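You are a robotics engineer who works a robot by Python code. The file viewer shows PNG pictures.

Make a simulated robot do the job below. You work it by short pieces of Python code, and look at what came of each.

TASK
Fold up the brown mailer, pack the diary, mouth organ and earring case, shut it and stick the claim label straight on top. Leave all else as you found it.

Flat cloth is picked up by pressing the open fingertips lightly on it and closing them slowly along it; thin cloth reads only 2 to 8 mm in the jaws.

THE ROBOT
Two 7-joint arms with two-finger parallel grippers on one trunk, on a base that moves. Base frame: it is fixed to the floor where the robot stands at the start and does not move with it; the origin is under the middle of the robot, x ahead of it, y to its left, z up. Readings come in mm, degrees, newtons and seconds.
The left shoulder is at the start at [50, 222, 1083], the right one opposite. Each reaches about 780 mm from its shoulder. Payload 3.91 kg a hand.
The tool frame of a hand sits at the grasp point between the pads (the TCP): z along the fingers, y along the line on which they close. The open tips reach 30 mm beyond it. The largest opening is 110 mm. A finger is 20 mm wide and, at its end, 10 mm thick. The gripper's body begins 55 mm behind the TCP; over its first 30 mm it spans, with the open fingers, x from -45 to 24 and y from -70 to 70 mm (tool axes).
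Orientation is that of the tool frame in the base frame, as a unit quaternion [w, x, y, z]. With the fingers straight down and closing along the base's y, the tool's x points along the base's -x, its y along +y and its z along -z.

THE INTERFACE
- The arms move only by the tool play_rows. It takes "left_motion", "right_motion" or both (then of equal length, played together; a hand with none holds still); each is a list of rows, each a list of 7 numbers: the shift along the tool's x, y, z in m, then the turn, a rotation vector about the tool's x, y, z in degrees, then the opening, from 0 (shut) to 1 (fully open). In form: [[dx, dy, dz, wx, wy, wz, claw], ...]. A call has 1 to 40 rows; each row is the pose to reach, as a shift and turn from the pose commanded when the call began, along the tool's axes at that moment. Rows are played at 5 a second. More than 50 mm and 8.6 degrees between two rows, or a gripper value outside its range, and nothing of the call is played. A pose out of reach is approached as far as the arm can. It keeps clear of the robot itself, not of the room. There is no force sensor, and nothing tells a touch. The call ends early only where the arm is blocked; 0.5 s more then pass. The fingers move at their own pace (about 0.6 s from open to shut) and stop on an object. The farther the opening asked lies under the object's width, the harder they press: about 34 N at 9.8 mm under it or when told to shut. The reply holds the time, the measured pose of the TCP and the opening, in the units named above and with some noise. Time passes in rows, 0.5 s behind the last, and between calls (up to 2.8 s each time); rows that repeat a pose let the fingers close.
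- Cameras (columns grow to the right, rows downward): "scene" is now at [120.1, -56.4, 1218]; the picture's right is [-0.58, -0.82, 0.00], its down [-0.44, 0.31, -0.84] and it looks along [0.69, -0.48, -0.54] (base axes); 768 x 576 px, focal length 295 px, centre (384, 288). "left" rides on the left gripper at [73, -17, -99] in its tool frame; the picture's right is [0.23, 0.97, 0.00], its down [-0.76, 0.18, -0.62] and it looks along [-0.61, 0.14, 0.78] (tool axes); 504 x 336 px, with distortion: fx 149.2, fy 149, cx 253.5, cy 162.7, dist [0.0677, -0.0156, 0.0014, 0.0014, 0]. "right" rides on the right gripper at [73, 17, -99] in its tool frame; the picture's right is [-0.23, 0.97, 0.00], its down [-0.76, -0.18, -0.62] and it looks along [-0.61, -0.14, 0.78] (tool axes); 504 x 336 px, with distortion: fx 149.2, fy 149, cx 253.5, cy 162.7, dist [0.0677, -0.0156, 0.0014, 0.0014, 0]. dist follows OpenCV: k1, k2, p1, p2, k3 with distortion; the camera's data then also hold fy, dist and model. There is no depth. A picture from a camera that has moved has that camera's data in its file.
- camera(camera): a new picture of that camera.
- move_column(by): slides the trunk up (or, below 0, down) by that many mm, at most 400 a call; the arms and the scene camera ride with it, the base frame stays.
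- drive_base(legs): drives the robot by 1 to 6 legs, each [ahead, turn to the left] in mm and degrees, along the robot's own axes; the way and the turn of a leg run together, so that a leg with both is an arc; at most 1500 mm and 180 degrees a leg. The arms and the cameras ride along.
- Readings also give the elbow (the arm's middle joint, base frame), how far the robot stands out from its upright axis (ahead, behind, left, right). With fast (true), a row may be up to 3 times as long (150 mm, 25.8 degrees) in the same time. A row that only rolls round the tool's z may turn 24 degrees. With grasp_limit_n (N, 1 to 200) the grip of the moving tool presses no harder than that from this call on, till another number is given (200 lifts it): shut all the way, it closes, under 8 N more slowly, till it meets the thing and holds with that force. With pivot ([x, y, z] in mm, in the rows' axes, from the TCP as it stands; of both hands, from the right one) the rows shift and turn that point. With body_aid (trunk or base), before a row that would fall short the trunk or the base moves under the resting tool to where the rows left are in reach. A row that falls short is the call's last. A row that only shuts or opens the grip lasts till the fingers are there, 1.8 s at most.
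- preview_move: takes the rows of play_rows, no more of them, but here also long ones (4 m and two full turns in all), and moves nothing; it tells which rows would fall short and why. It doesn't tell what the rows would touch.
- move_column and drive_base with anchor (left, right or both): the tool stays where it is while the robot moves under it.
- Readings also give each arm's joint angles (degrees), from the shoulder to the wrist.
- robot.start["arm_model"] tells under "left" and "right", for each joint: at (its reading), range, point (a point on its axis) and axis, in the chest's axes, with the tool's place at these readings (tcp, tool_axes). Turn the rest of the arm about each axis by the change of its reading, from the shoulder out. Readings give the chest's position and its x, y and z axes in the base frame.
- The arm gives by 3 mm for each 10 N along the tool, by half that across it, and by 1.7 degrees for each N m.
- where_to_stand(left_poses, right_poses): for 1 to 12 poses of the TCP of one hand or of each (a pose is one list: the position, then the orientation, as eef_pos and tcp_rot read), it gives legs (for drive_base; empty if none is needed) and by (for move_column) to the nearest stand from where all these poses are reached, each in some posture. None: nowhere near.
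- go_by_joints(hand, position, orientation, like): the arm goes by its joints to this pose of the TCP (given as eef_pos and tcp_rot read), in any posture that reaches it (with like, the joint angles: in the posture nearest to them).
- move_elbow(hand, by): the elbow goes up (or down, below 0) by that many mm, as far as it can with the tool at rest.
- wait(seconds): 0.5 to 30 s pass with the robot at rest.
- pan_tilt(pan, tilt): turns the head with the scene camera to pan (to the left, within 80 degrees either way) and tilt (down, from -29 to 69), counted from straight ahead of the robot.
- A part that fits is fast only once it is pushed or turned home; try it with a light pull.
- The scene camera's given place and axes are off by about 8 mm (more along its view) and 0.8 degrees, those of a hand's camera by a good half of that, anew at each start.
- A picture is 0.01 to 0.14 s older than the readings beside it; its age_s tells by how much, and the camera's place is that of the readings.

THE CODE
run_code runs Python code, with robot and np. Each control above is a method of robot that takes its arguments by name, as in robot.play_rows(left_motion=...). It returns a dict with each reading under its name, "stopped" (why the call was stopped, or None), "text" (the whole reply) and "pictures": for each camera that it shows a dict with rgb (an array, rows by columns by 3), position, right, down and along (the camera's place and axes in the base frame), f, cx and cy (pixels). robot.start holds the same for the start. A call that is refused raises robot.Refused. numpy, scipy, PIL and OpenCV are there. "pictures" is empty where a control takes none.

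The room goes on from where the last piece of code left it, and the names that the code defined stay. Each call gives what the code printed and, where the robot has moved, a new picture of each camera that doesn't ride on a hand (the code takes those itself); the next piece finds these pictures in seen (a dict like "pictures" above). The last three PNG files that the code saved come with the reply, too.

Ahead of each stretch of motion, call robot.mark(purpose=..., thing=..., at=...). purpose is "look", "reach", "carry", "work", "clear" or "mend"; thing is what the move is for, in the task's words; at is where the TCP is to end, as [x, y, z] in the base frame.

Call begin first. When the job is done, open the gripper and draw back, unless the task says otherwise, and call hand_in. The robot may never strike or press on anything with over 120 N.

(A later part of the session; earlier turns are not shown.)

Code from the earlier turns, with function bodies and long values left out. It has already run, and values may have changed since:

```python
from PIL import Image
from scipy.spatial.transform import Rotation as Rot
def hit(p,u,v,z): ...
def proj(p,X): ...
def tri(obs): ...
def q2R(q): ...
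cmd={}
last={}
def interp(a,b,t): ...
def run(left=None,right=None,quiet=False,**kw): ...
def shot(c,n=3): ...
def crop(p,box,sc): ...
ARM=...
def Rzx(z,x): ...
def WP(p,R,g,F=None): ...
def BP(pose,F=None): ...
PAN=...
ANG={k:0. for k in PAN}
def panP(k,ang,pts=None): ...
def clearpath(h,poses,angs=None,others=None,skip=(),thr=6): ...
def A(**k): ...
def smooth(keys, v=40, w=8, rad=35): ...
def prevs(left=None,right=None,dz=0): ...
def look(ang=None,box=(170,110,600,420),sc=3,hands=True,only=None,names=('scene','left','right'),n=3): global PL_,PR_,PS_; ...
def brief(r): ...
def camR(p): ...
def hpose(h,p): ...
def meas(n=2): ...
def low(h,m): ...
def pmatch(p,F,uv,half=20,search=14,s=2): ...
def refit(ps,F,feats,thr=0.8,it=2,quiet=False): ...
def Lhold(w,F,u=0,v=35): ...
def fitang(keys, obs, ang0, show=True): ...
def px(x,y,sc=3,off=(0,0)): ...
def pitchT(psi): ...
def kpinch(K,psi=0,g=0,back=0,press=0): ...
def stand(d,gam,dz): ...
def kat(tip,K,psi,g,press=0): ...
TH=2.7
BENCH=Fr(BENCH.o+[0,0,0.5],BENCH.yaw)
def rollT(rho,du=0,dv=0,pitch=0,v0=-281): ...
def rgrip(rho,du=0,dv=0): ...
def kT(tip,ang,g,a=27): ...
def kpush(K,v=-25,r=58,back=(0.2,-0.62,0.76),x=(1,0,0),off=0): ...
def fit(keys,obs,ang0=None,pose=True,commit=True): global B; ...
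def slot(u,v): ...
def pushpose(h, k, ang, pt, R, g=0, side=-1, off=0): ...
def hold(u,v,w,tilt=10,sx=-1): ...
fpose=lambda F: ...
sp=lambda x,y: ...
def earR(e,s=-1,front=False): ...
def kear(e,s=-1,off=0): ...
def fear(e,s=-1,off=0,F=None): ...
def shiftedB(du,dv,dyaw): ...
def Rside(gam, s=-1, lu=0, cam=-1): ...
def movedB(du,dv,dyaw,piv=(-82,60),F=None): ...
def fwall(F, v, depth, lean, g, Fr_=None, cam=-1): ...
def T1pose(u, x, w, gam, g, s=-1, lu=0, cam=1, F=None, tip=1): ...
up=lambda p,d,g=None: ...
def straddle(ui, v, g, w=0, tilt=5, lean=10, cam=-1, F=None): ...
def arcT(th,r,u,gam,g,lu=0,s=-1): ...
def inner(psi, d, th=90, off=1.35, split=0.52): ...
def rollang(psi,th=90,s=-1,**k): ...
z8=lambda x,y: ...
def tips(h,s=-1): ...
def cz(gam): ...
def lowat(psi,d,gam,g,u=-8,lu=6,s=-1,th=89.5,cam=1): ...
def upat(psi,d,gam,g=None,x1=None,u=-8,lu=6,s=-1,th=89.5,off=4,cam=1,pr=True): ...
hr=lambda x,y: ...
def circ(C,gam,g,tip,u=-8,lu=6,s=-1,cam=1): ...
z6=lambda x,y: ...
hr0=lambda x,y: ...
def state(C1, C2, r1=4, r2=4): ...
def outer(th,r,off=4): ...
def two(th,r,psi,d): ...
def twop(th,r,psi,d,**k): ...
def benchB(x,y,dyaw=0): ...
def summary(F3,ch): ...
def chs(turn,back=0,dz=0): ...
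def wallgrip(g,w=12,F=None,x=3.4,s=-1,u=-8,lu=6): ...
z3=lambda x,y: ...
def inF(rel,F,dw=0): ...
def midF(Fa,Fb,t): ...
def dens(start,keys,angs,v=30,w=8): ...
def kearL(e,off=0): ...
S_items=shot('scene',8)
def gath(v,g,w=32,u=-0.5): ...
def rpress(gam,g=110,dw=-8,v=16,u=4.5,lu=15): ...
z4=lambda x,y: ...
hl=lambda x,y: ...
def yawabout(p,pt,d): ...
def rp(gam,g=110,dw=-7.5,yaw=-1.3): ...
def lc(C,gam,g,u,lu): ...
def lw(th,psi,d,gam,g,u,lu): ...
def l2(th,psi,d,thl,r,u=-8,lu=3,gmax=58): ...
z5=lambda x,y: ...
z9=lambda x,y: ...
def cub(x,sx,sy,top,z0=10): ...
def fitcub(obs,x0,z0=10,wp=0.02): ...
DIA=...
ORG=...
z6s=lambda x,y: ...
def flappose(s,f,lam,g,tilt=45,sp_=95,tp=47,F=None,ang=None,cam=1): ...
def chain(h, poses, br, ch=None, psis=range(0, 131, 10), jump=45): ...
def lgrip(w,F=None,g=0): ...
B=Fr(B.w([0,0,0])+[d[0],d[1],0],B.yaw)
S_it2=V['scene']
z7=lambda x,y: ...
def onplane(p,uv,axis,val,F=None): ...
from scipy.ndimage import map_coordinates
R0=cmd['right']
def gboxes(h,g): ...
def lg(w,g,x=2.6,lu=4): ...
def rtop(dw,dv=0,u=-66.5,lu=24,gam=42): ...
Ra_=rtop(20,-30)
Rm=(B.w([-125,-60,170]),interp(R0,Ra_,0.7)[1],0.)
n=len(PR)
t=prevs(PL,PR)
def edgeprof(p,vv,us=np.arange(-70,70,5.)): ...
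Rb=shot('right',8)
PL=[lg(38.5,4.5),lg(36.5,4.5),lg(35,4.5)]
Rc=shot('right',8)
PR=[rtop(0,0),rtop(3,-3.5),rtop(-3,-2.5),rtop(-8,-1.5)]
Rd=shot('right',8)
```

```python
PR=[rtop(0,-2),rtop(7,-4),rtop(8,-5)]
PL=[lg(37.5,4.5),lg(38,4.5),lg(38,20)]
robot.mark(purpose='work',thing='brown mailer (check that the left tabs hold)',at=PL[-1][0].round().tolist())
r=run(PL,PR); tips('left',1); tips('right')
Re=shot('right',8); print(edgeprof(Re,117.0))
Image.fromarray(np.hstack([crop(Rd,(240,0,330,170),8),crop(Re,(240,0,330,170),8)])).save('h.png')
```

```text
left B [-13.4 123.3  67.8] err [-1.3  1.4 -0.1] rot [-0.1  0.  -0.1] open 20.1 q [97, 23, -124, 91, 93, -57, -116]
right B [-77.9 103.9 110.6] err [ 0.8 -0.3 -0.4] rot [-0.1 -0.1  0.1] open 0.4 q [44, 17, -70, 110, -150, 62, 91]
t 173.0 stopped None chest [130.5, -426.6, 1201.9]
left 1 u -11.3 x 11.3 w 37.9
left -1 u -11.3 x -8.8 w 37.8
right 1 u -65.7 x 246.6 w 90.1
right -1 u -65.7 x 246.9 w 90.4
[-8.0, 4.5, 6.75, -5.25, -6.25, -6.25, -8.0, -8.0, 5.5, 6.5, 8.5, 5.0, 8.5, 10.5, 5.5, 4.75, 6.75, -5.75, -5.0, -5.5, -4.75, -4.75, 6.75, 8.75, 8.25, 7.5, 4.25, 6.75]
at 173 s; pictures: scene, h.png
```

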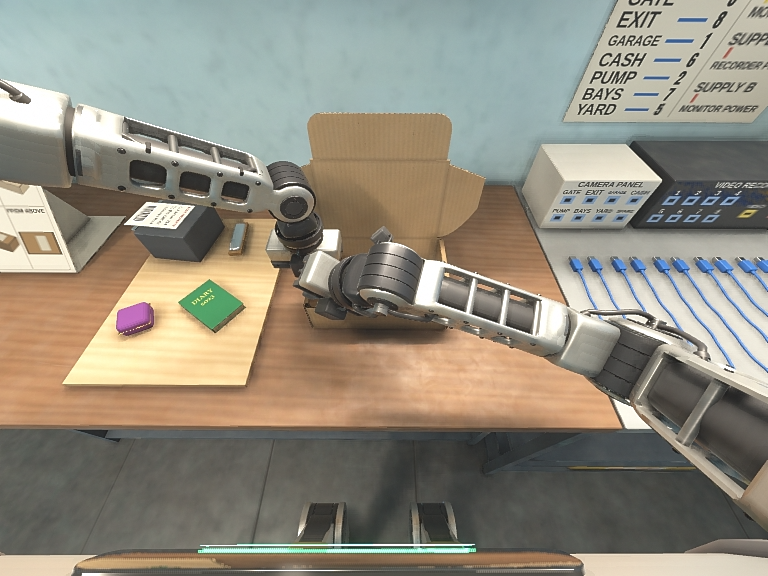

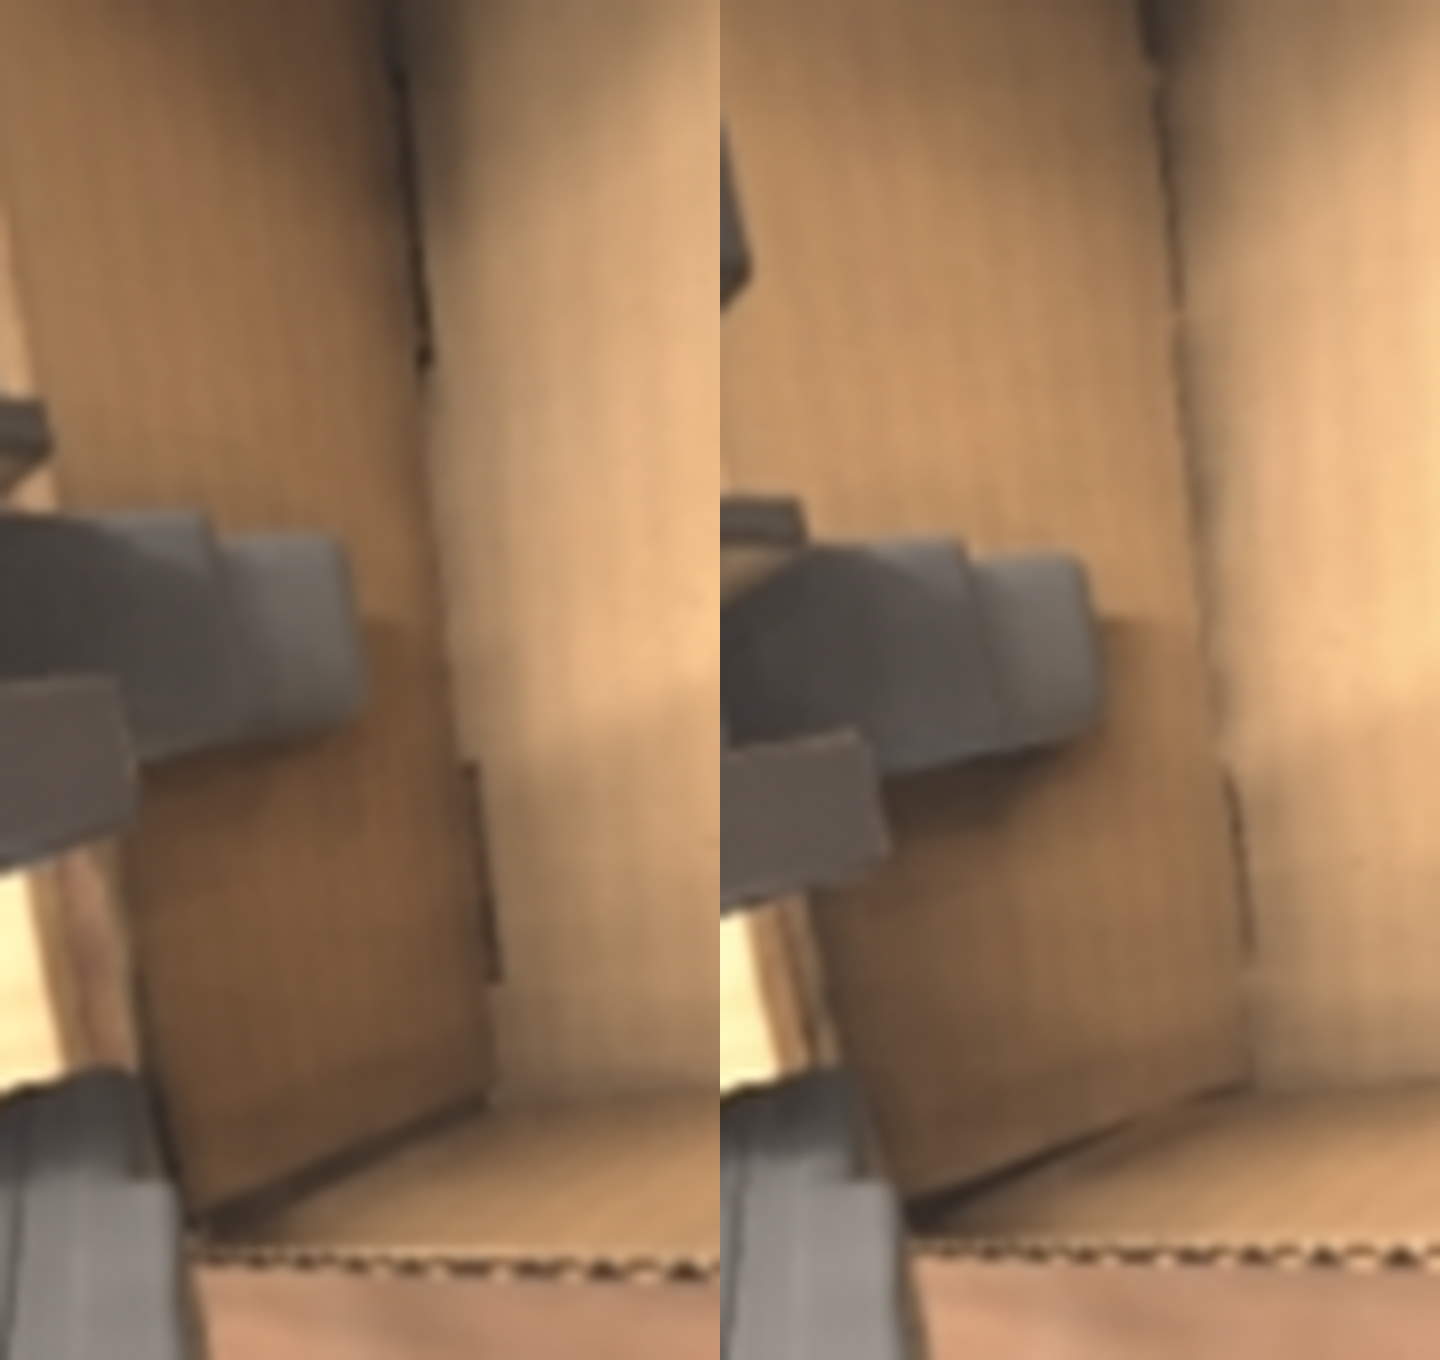

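```python
PL=[lg(38.5,0),lg(38.5,0),lg(38,5.3)]
PR=[rtop(8,-4),rtop(7,-3),rtop(6,-2.5)]
robot.mark(purpose='mend',thing='brown mailer (left tabs did not drop in)',at=PR[-1][0].round().tolist())
r=run(PL,PR); tips('left',1); tips('right')
Rf=shot('right',8)
a=crop(Rf,(225,95,315,185),14)
import cv2
def mark(a,p,P,sc,off,col=(255,0,0),r_=3):
    for X in np.atleast_2d(P):
        uv=np.array(proj(p,X)).ravel(); cv2.circle(a,(int((uv[0]-off[0]+0.5)*sc),int((uv[1]-off[1]+0.5)*sc)),r_,col,-1)
a=np.ascontiguousarray(a)
vc=BP((np.array(last['left_eef_pos']),q2R(last['left_tcp_rot']),0))[0][1]; print(vc)
for vv,col in((vc+3.1,(255,0,0)),(vc-3.3,(0,0,255))):
    mark(a,Rf,B.w(np.array([[u,vv,76.5] for u in np.arange(-80,0,5.)])),14,(225,95),col)
Rm_=(np.array(last['right_eef_pos']),q2R(last['right_tcp_rot']))
cn=Rm_[0]+Rm_[1].apply([[-10,10,30],[10,10,30],[-8.5,8.5,28.5]]); print(B.l(cn).round(1)); mark(a,Rf,cn,14,(225,95),(0,255,0))
Image.fromarray(a).save('h.png')
```

```text
left B [-13.2 123.2  67.9] err [-1.1  1.3 -0. ] rot [-0.  0. -0.] open 9.1 q [97, 23, -124, 91, 93, -57, -115]
right B [-79.5 107.  108.7] err [-0.8  0.3 -0.3] rot [ 0.1 -0.1  0.2] open 0.4 q [44, 17, -70, 109, -151, 62, 91]
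t 174.4 stopped None chest [130.5, -426.6, 1201.9]
left 1 u -11.2 x 5.8 w 38.0
left -1 u -11.2 x -3.3 w 38.0
right 1 u -67.3 x 249.8 w 88.3
right -1 u -67.3 x 250.1 w 88.5
123.24157450861182
[[-76.4 120.8  78.7]
 [-58.1 115.4  84.7]
 [-75.7 120.5  81.1]]
at 174 s; pictures: scene, h.png
```

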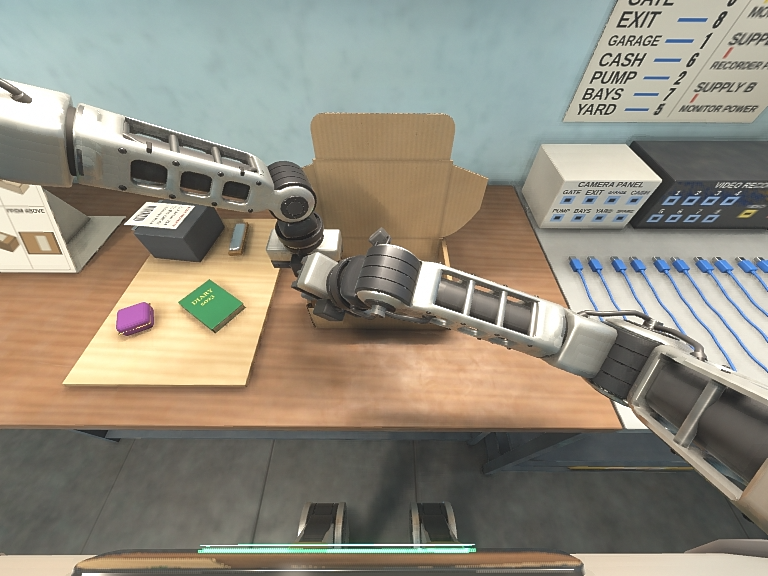

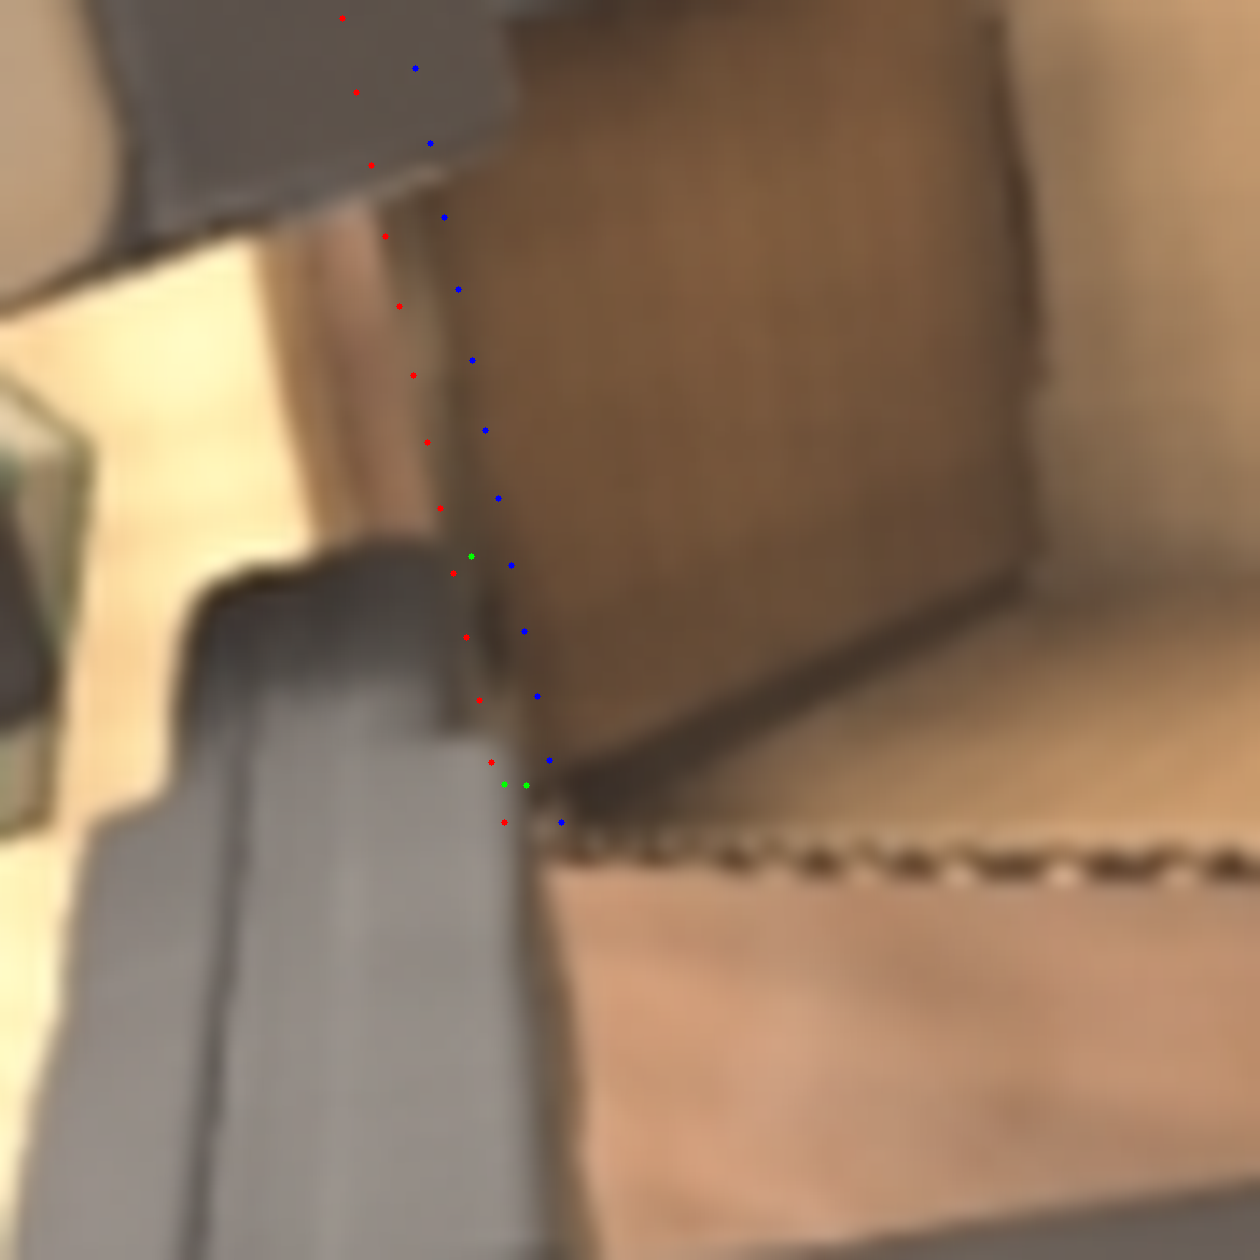

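```python
PR=[rtop(3,-1.5,u=-64),rtop(-1,-1.2,u=-64),rtop(-5,-0.6,u=-64),rtop(-8,0,u=-64)]
PL=[lg(38,5.3),lg(37,5.3),lg(35.5,5.3),lg(34.5,5.3)]
robot.mark(purpose='work',thing='brown mailer (press the left inner wall\'s top down)',at=PR[-1][0].round().tolist())
r=run(PL,PR); tips('left',1); tips('right')
Rg=shot('right',8)
Rm_=(np.array(last['right_eef_pos']),q2R(last['right_tcp_rot'])); print(B.l(Rm_[0]+Rm_[1].apply([[-10,10,30],[-8.5,8.5,28.5]])).round(1))
print(edgeprof(Rf,118.5)); print(edgeprof(Rg,118.5))
Image.fromarray(np.hstack([crop(Rf,(240,0,330,170),8),crop(Rg,(240,0,330,170),8)])).save('h.png')
```

```text
left B [-13.1 123.9  67.3] err [-1.   2.   2.9] rot [-0.1 -0.1  0.1] open 9.4 q [97, 23, -124, 90, 93, -57, -116]
right B [-76.  107.2 103. ] err [ 0.2 -2.   8. ] rot [ 0.8 -0.8  0.2] open 0.4 q [43, 17, -70, 108, -152, 60, 90]
t 175.7 stopped None chest [128.4, -427.0, 1201.8]
left 1 u -10.9 x 5.3 w 37.4
left -1 u -10.9 x -4.1 w 37.4
right 1 u -63.6 x 250.2 w 82.9
right -1 u -63.6 x 250.5 w 83.2
[[-72.6 121.3  73.2]
 [-71.9 121.   75.6]]
[7.5, 7.25, 7.5, 3.5, 3.25, 2.5, 2.25, 3.25, 3.75, 3.0, 6.25, 7.25, 7.0, 7.25, 7.75, 6.75, 8.0, 7.0, 7.75, 6.25, 3.5, 3.75, 3.0, 3.0, 2.75, 3.5, 2.25, 2.75]
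[5.5, 5.5, 4.75, 1.75, 1.5, 1.0, 1.5, 2.0, 2.0, 1.25, 4.5, 5.25, 5.75, 5.25, 5.75, 5.0, 4.75, 5.25, 5.75, 5.0, 1.75, 2.25, 1.5, 1.25, 1.5, 2.0, 1.25, 1.75]
at 176 s; pictures: scene, h.png
```

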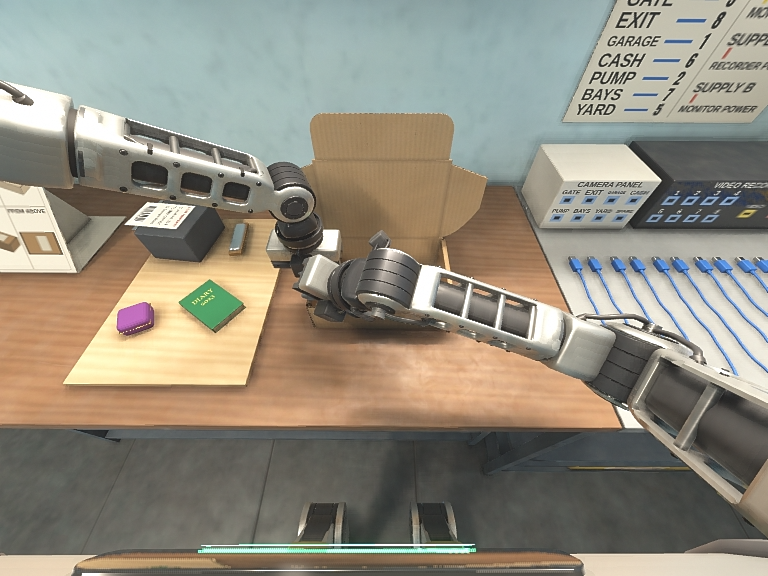

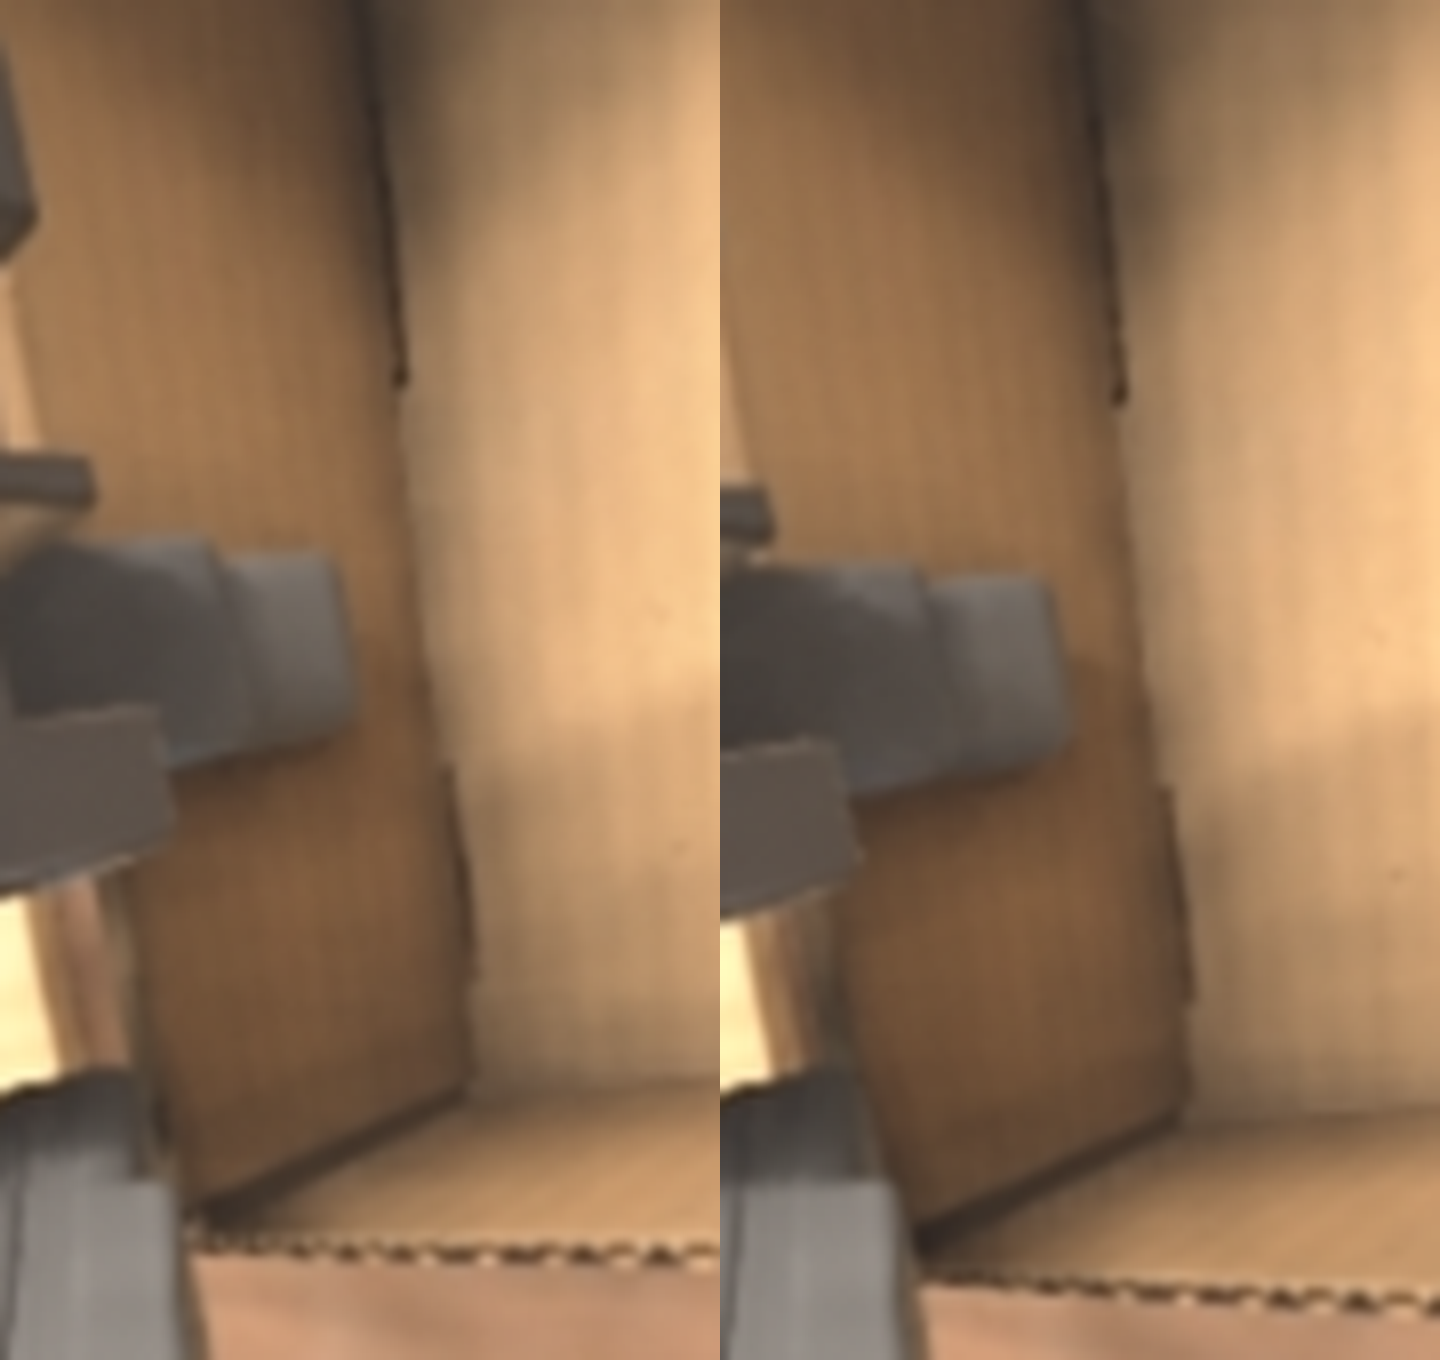

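```python
PR=[rtop(-9.5,0.3,u=-64),rtop(-9.5,0.3,u=-64),rtop(-9.5,0.3,u=-64),rtop(-3,-1,u=-64),rtop(6,-3,u=-64)]
PL=[lg(34.5,8.5),lg(36,12),lg(37.5,20),lg(37.5,20),lg(37.5,20)]
robot.mark(purpose='work',thing='brown mailer (check that the left tabs hold)',at=PL[-1][0].round().tolist())
r=run(PL,PR); tips('left',1); tips('right')
Rh_=shot('right',8); print(edgeprof(Rh_,118.0))
Image.fromarray(np.hstack([crop(Rg,(240,0,330,170),8),crop(Rh_,(240,0,330,170),8)])).save('h.png')
Image.fromarray(crop(shot('left',4),(200,0,330,200),6)).save('z.png')
```

```text
left B [-13.6 123.1  67.6] err [-1.5  1.2  0.2] rot [-0.1 -0.1  0.1] open 19.9 q [97, 23, -124, 91, 93, -57, -115]
right B [-75.6 106.3 108.6] err [ 0.6  0.  -0.4] rot [ 0.1 -0.2  0.2] open 0.4 q [44, 17, -71, 109, -150, 61, 91]
t 177.7 stopped None chest [129.2, -427.7, 1203.1]
left 1 u -11.5 x 11.4 w 37.7
left -1 u -11.5 x -8.5 w 37.7
right 1 u -63.4 x 249.1 w 88.2
right -1 u -63.4 x 249.4 w 88.5
[5.75, 5.75, 5.75, 4.5, 3.75, 3.5, 3.75, 3.5, 4.0, 6.75, 6.0, 5.75, 6.0, 6.25, 6.0, 6.25, 5.75, 5.0, 5.75, 5.0, 4.75, 4.25, 4.25, 3.75, 3.0, 3.25, -0.25, -8.0]
at 178 s; pictures: scene, h.png, z.png
```

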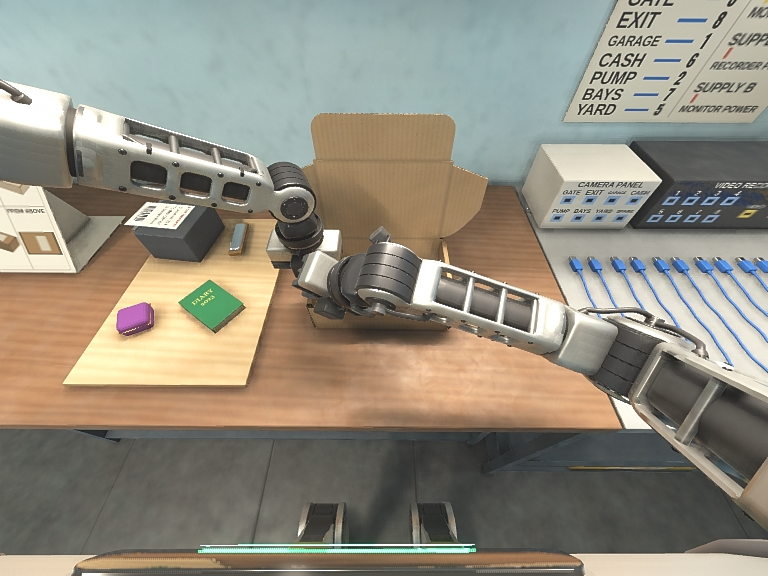

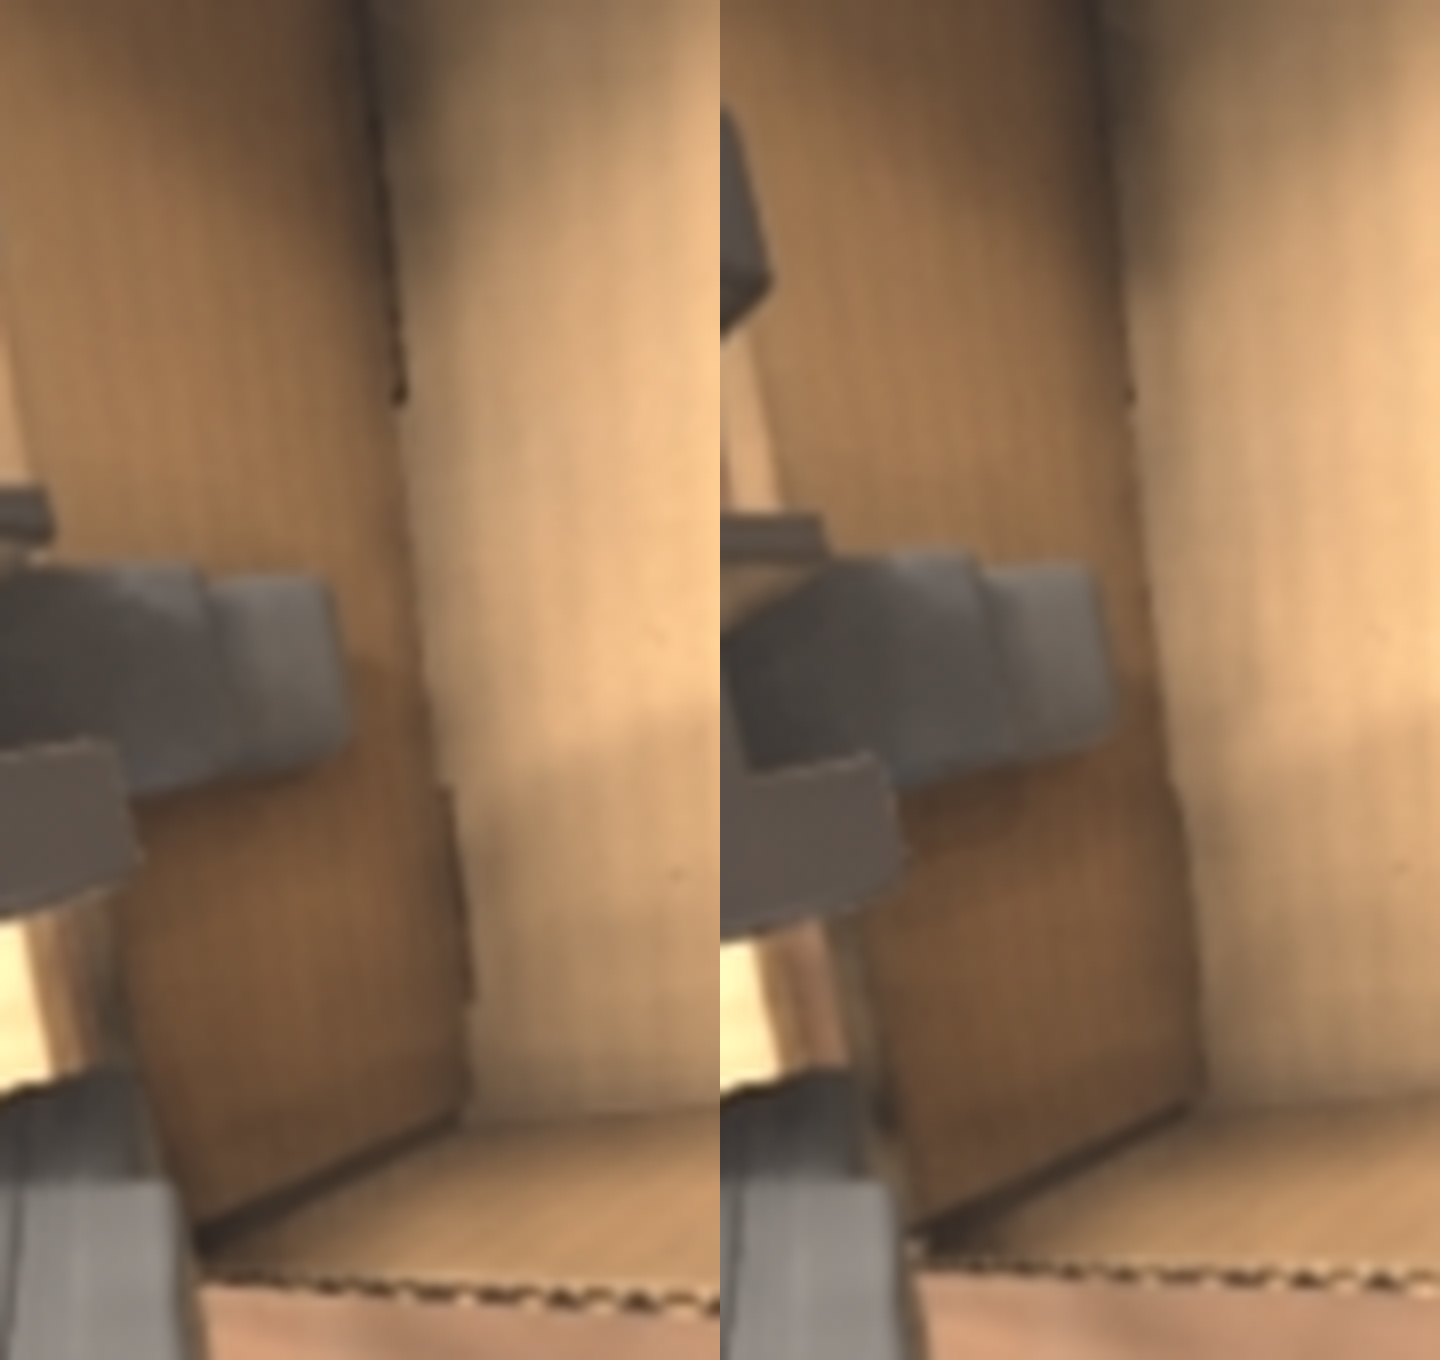

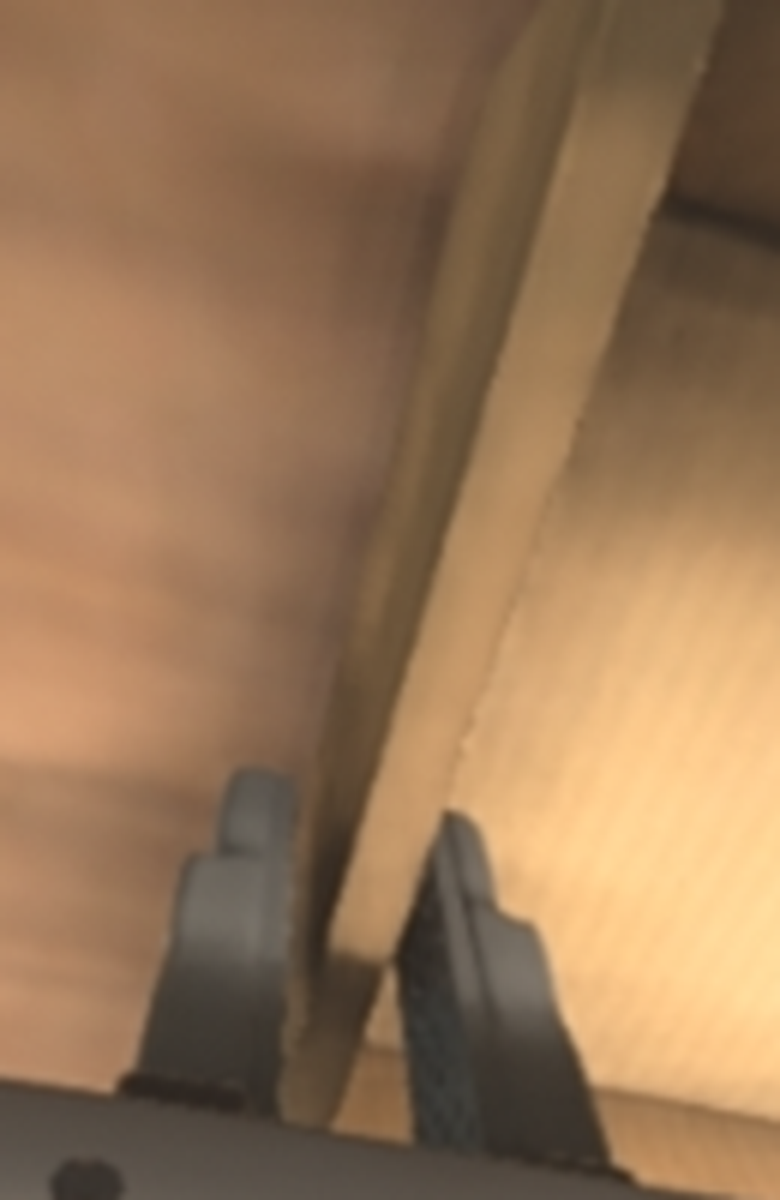

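```python
S=S_items; S2=S_it2; y9=lambda x,y:px(x,y,9,(105,190))
DIA=fitcub([(S,z9(585,912),(1,1,1)),(S,z9(840,733),(1,-1,1)),(S,z9(1128,920),(-1,-1,1)),(S,z9(878,1120),(-1,1,1)),(S,z9(1143,960),(-1,-1,0)),(S,z9(900,1152),(-1,1,0)),
 (S2,y9(658,1012),(1,1,1)),(S2,y9(940,798),(1,-1,1)),(S2,y9(1245,1022),(-1,-1,1)),(S2,y9(965,1255),(-1,1,1)),(S2,y9(1273,1057),(-1,-1,0)),(S2,y9(992,1290),(-1,1,0))],DIA)
ORG=fitcub([(S,z9(993,556),(-1,1,0)),(S,z9(1097,552),(-1,-1,0)),(S,z9(1148,335),(1,-1,0)),(S,z9(985,515),(-1,1,1)),(S,z9(1090,512),(-1,-1,1)),(S,z9(1135,293),(1,-1,1)),
 (S2,y9(1118,594),(-1,1,0)),(S2,y9(1233,590),(-1,-1,0)),(S2,y9(1292,325),(1,-1,0)),(S2,y9(1108,548),(-1,1,1)),(S2,y9(1222,543),(-1,-1,1)),(S2,y9(1282,290),(1,-1,1)),(S2,y9(1180,296),(1,1,1))],ORG)
for p,f,pts in((S,z9,[(110,1147),(357,920),(385,1062)]),(S2,y9,[(118,1303),(410,1018),(432,1190)])):
    print([BENCH.l(np.array(hit(p,*f(*q),819.5+25))).round(1) for q in pts])
print(BENCH.l(np.array(tri([(S,*z9(110,1147)),(S2,*y9(118,1303))])[0] if isinstance(tri([(S,*z9(110,1147)),(S2,*y9(118,1303))]),tuple) else tri([(S,*z9(110,1147)),(S2,*y9(118,1303))]))))
```

```text
[214.9 388.   55.8 105.4  69.4  13.2] res 0.8
[401.6 394.9   7.4  95.7  26.4  12.9] res 2.0
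[array([145.9, 524.3,  25. ]), array([210.7, 500.6,  25. ]), array([169.6, 475.7,  25. ])]
[array([143.7, 524.1,  25. ]), array([211.7, 500.6,  25. ]), array([169.8, 475.4,  25. ])]
[137.05 511.72  37.3 ]
at 178 s; pictures: none, as the robot has not moved
```

```python
from PIL import Image
S0=shot('scene',3)
Image.fromarray(S0['rgb'].astype(np.uint8)).resize((1536,1152),Image.LANCZOS).save('s.png')
for k,v in PAN.items(): print(k,v)
print(B, BENCH)
print(last)
```

```text
base (None, None, None, [(-82, -124.5), (80, -124.5), (80, 124.5), (-82, 124.5)])
F ('base', (-82, 0), (0, 1), [(-82, -122.5), (-157.5, -122.5), (-157.5, 122.5), (-82, 122.5)])
K ('base', (80, 0), (0, -1), [(80, -122.5), (156.5, -122.5), (156.5, 122.5), (80, 122.5)])
lid ('K', (156.5, 0), (0, -1), [(156.5, -114.5), (314, -114.5), (314, 114.5), (156.5, 114.5)])
tuck ('lid', (314, 0), (0, -1), [(314, -110), (368, -110), (379, -105), (384, -95), (384, 95), (379, 105), (368, 110), (314, 110)])
FL ('F', (0, 122.5), (1, 0), [(-85.5, 122.5), (-85.5, 200), (-139, 200), (-151.5, 175), (-155, 122.5)])
KL ('K', (0, 122.5), (1, 0), [(83.5, 122.5), (83.5, 200), (137, 200), (149.5, 175), (153, 122.5)])
SL ('base', (0, 124.5), (1, 0), [(-83.5, 124.5), (-83.5, 200.5), (81.5, 200.5), (81.5, 124.5)])
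PL ('SL', (0, 200.5), (1, 0), [(-81, 200.5), (-81, 207), (78, 207), (78, 200.5)])
IL ('PL', (0, 207), (1, 0), [(-80.5, 207), (-77.5, 280.5), (75, 280.5), (77.5, 207)])
DL ('lid', (0, 114.5), (1, 0), [(158, 114.5), (161, 130), (176, 149), (200, 167), (228, 180.5), (283, 180.5), (308, 114.5)])
FR ('F', (0, -122.5), (-1, 0), [(-85.5, -122.5), (-85.5, -200), (-139, -200), (-151.5, -175), (-155, -122.5)])
KR ('K', (0, -122.5), (-1, 0), [(83.5, -122.5), (83.5, -200), (137, -200), (149.5, -175), (153, -122.5)])
SR ('base', (0, -124.5), (-1, 0), [(-83.5, -124.5), (-83.5, -200.5), (81.5, -200.5), (81.5, -124.5)])
PR ('SR', (0, -200.5), (-1, 0), [(-81, -200.5), (-81, -207), (78, -207), (78, -200.5)])
IR ('PR', (0, -207), (-1, 0), [(-80.5, -207), (-77.5, -280.5), (75, -280.5), (77.5, -207)])
DR ('lid', (0, -114.5), (-1, 0), [(158, -114.5), (161, -130), (176, -149), (200, -167), (228, -180.5), (283, -180.5), (308, -114.5)])
<Fr object at 0x7f5a8e7d48f0> <Fr object at 0x7f5a8e74e360>
{'stopped': None, 'time_s': 177.7, 'left_eef_pos': [612.6, -466.2, 889.8], 'left_tcp_rot': [0.007, 0.986, -0.165, 0.035], 'left_opening': 19.9, 'left_joint angles': [97.2, 23.3, -124.4, 90.8, 93.0, -56.7, -115.1], 'left_elbow': [545.3, -223.1, 1224.9], 'right_eef_pos': [548.5, -461.8, 930.8], 'right_tcp_rot': [-0.315, 0.888, -0.223, 0.251], 'right_opening': 0.4, 'right_joint angles': [44.5, 17.0, -70.6, 108.6, -150.1, 61.0, 91.1], 'right_elbow': [286.0, -784.7, 998.6], 'trunk travel left (down, up)': [-444.0, 39.0], 'robot x, y, heading': [131.4, -428.4, -18.3], 'stands out': [563.0, 293.0, 397.0, 351.0], 'chest position': [129.2, -427.7, 1203.1], 'chest axes': [[0.9497, -0.3131, 0.0], [0.3131, 0.9497, 0.0], [0.0, 0.0, 1.0]], 'head pan, tilt': [-0.1, 51.9], "left joints allow a turn about the tool's z of":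 [50.0, -290.0], "right joints allow a turn about the tool's z of": [110.0, -340.0], 'taken': ''}
at 178 s; pictures: s.png
```

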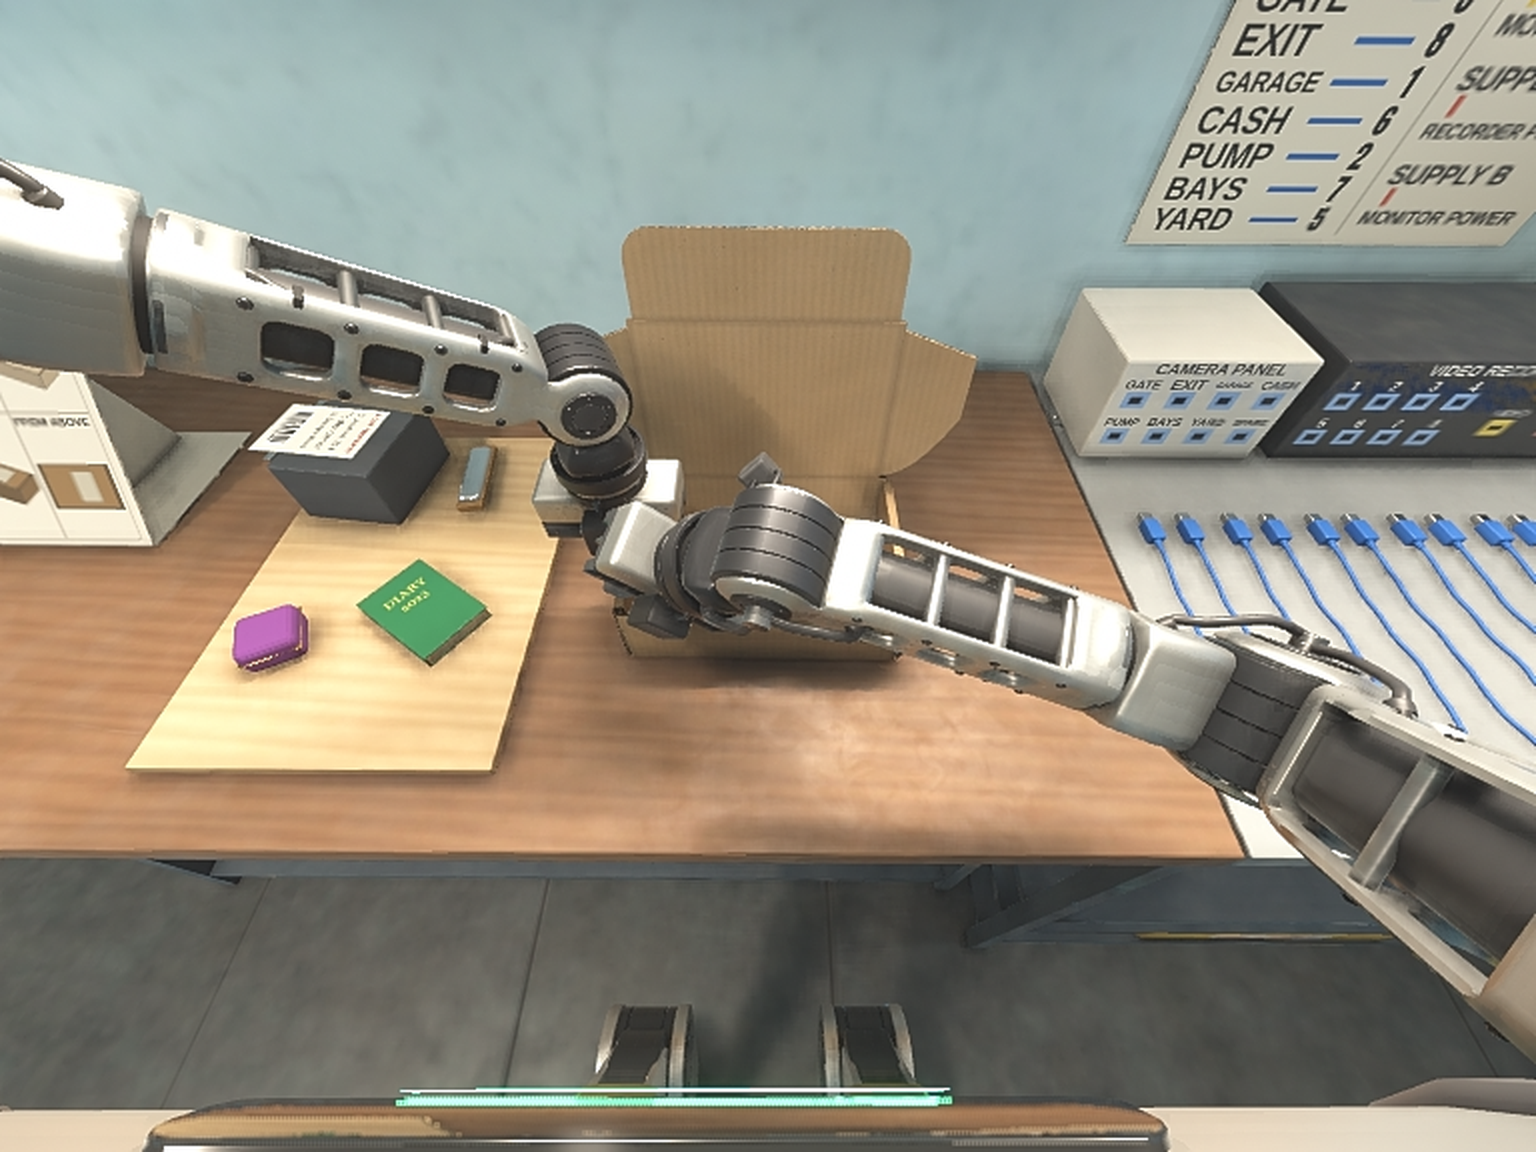

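```python
print(BENCH.l(B.o), B.yaw, BENCH.yaw)
```

```text
[256.97  60.93   2.7 ] -19.12347399342473 -18.770000000000003
at 178 s; pictures: none, as the robot has not moved
```

```python
ANG['SR']=89
def flapseq(s,tilt=45,cam=-1,f1=96,lam1=38,sp_=95,tp=47):
    P=[up(flappose(s,0,0,30,tilt,sp_,tp,cam=cam),d) for d in (70,35)]
    A_=[A()]*2
    for f in np.linspace(0,f1,13): P.append(flappose(s,f,0,0,tilt,sp_,tp,cam=cam)); A_.append(A(DL=f,DR=f))
    for l in np.linspace(0,lam1,6)[1:]: P.append(flappose(s,f1,l,0,tilt,sp_,tp,cam=cam)); A_.append(A(DL=f1,DR=f1,lid=l))
    return P,A_
for cam in(-1,1):
  for tilt in(15,30,45,60):
    for h,s in(('left',1),('right',-1)):
        P,A_=flapseq(s,tilt,cam)
        print(cam,tilt,h,'br+',chain(h,P,1),'br-',chain(h,P,-1))
        clearpath(h,P,A_,skip=('DL','DR'))
```

```text
-1 15 left br+ (-1, None, None) br- (20, [110, 90, 80, 90, 100, 100, 80], [45, 33, -66, 124, 9, -93, 76])
left clear: {}
-1 15 right br+ (-1, None, None) br- (18, [110, 90, 90, 90, 100, 100, 70], [35, 31, -56, 126, 4, -94, 67])
right clear: {}
-1 30 left br+ (-1, None, None) br- (19, [100, 70, 60, 70, 80, 90, 60], [20, 25, -53, 125, -23, -82, 63])
left clear: {}
-1 30 right br+ (-1, None, None) br- (18, [100, 70, 60, 60, 80, 90, 60], [19, 27, -52, 126, -23, -83, 64])
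right clear: {}
-1 45 left br+ (-1, None, None) br- (20, [80, 50, 30, 40, 70, 80, 50], [7, 21, -49, 120, -48, -65, 68])
left clear: {}
-1 45 right br+ (-1, None, None) br- (19, [80, 50, 30, 40, 70, 80, 50], [6, 23, -47, 121, -48, -66, 69])
right clear: {}
-1 60 left br+ (-1, None, None) br- (22, [70, 40, 10, 0, 10, 20, 10], [-12, 2, -29, 111, -87, -33, 82])
left clear: {}
-1 60 right br+ (-1, None, None) br- (21, [70, 40, 10, 0, 10, 20, 10], [-13, 3, -28, 112, -87, -34, 83])
right clear: {}
1 15 left br+ (15, [110, 90, 80, 90, 100, 100, 120], [104, 25, -129, 124, -149, 74, 126]) br- (-1, None, None)
left clear: {('cam', 'tuck'): (3.9, 2)}
1 15 right br+ (14, [110, 90, 90, 90, 100, 100, 120], [105, 27, -131, 126, -150, 74, 127]) br- (-1, None, None)
right clear: {('cam', 'tuck'): (3.9, 2)}
1 30 left br+ (-1, None, None) br- (-1, None, None)
left clear: {}
1 30 right br+ (-1, None, None) br- (-1, None, None)
right clear: {}
1 45 left br+ (-1, None, None) br- (-1, None, None)
left clear: {}
1 45 right br+ (-1, None, None) br- (-1, None, None)
right clear: {}
1 60 left br+ (-1, None, None) br- (-1, None, None)
left clear: {('bulge', 'F'): (2.8, 19)}
1 60 right br+ (-1, None, None) br- (-1, None, None)
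right clear: {('bulge', 'F'): (2.8, 19)}
at 178 s; pictures: none, as the robot has not moved
```

```python
def lidpt(ang,s,v=0,n=0):  # point on lid at s from hinge, n outward from its outer face
    return panP('lid',ang,[[156.5+s,v,-(TH/2+n)]])[0]
def tuckpt(ang,d,v=0,n=0):
    return panP('tuck',ang,[[314+d,v,-(TH/2+n)]])[0]
def Rtk(lean,cs=-1,roll=0):
    # fingers down, top of hand leaning toward the robot by lean; camera toward cs*v; roll leans the top toward -v
    R=Rzx([0,0,-1],[0,cs,0])
    return Rot.from_euler('y',-lean,degrees=True)*Rot.from_euler('x',roll,degrees=True)*R
def tkpose(ang,d,v,lean,g,cs=-1,n=0,roll=0):
    # inner tip edge of the front finger on the tuck's outer face
    R=Rtk(lean,cs,roll); c=tuckpt(ang,d,v,n); fwd=Rot.from_euler('y',-lean,degrees=True).apply([1.,0,0])
    return WP(c+fwd*g/2-R.apply([0,0,30.]),R,g)
for cs in(-1,1):
  for h,v in(('right',60),('right',0),('right',-60),('left',0),('left',-60)):
    P=[tkpose(A(lid=38,tuck=t),40,v,0,55,cs) for t in np.linspace(0,102,8)]
    P+=[tkpose(A(lid=l,tuck=102),40,v,(l-38),50,cs) for l in np.linspace(38,72,6)[1:]]
    P+=[WP([-60,v,110],Rtk(15,cs),30)]
    print(cs,h,v,'br+',chain(h,P,1),'br-',chain(h,P,-1))
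print(ARM['right']['rng'])
```

```text
-1 right 60 br+ (2, [110, 120, 100, 80, 70], [49, -1, -62, 92, -149, 108, 159]) br- (22, [120, 110, 110, 100, 110], [77, 6, -92, 92, 62, -87, -1])
-1 right 0 br+ (5, [110, 120, 100, 80, 70], [48, 10, -60, 102, -146, 109, 157]) br- (30, [130, 130, 120, 110, 120], [86, 16, -102, 102, 68, -78, 1])
-1 right -60 br+ (7, [120, 120, 100, 80, 70], [53, 24, -65, 110, -135, 102, 161]) br- (22, [130, 120, 120, 110, 100], [70, 29, -85, 110, 58, -89, -9])
-1 left 0 br+ (29, [130, 120, 120, 110, 120], [85, 14, -101, 100, -112, 78, 0]) br- (6, [110, 120, 100, 80, 60], [48, 8, -60, 100, 34, -108, 156])
-1 left -60 br+ (19, [110, 110, 100, 100, 100], [70, 3, -84, 90, -125, 93, -7]) br- (6, [110, 120, 100, 80, 60], [50, -3, -63, 90, 31, -107, 158])
1 right 60 br+ (22, [120, 110, 110, 100, 110], [77, 6, -92, 92, -118, 87, -1]) br- (6, [110, 120, 100, 80, 60], [49, -1, -62, 92, 31, -108, 159])
1 right 0 br+ (30, [130, 130, 120, 110, 120], [86, 16, -102, 102, -112, 78, 1]) br- (6, [110, 120, 100, 80, 60], [48, 10, -60, 102, 34, -109, 157])
1 right -60 br+ (22, [130, 120, 120, 110, 100], [70, 29, -85, 110, -122, 89, -9]) br- (7, [120, 120, 100, 80, 60], [53, 24, -65, 110, 45, -102, 161])
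1 left 0 br+ (4, [110, 120, 100, 80, 70], [48, 8, -60, 100, -146, 108, 156]) br- (29, [130, 120, 120, 110, 120], [85, 14, -101, 100, 68, -78, 0])
1 left -60 br+ (2, [110, 120, 100, 80, 70], [50, -3, -63, 90, -149, 107, 158]) br- (19, [110, 110, 100, 100, 100], [70, 3, -84, 90, 55, -93, -7])
[[ -66.  170.]
 [ -23.  147.]
 [-147.  147.]
 [   2.  144.]
 [-164.  164.]
 [-115.  115.]
 [-172.  172.]]
at 178 s; pictures: none, as the robot has not moved
```

```python
r0=cmd['right']; print(BP(r0)[0], BP(r0)[1].apply([0,0,1.]), BP(r0)[1].apply([1,0,0.]))
for tilt,sp_,tp in((15,105,47),(20,105,47),(10,108,45),(25,103,47)):
    P,A_=flapseq(-1,tilt,1,sp_=sp_,tp=tp)
    print(tilt,'br+',chain('right',P,1)); clearpath('right',P,A_,skip=('DR',),thr=15)
    k1=(r0[0]+B.R.apply([-5,-60,40]),r0[1],0)
    pre=P[0]
    k2=WP(BP(pre)[0]+[-90,0,0],BP(pre)[1],30)
    path=smooth([r0,k1,k2,pre],40,8)
    ex=[up(P[-1],60,25)]
    T=[tkpose(A(lid=38,tuck=t),40,40,0,55,1) for t in np.linspace(0,102,8)]
    T+=[tkpose(A(lid=l,tuck=102),40,40,(l-38),50,1) for l in np.linspace(38,72,6)[1:]]
    T+=[WP([-60,40,110],Rtk(15,1),30)]
    mid=(T[0][0]+B.R.apply([10,-40,40]),T[0][1],55)
    print(prevs(right=path[2::3]+P[::2]+[P[-1]]))
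    print(prevs(right=path[2::3]+P[::2]+[P[-1]]+ex+[mid]+T[::2]+[T[-1]]))
```

```text
[-76.2  106.22 109.  ] [ 0.41  0.61 -0.68] [ 0.91 -0.27  0.3 ]
15 br+ (16, [110, 90, 90, 90, 100, 100, 120], [106, 28, -130, 127, -148, 75, 127])
right clear: {('cam', 'tuck'): (13.5, 2)}
every row is in reach
right hand would fall short: row 23..26 (row 23: the arm would meet the other arm; short by 7.0 mm and 2.0 degrees; the last pose is in reach with the trunk moved by -100.0 mm; )
20 br+ (9, [110, 90, 80, 80, 90, 100, 120], [104, 26, -131, 128, -155, 81, 130])
right clear: {}
every row is in reach
right hand would fall short: row 23..26 (row 23: the arm would meet the other arm; short by 7.0 mm and 2.0 degrees; the last pose is in reach with the trunk moved by -100.0 mm; )
10 br+ (18, [110, 90, 90, 90, 100, 100, 100], [91, 37, -110, 126, -145, 81, 108])
right clear: {('cam', 'tuck'): (8.2, 2)}
every row is in reach
right hand would fall short: row 23..26 (row 23: the arm would meet the other arm; short by 7.0 mm and 2.0 degrees; the last pose is in reach with the trunk moved by -100.0 mm; )
25 br+ (2, [100, 80, 70, 70, 90, 100, 120], [100, 25, -132, 128, -162, 86, 133])
right clear: {}
every row is in reach
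right hand would fall short: row 23..26 (row 23: the arm would meet the other arm; short by 7.0 mm and 2.0 degrees; the last pose is in reach with the trunk moved by -100.0 mm; )
at 178 s; pictures: scene
```

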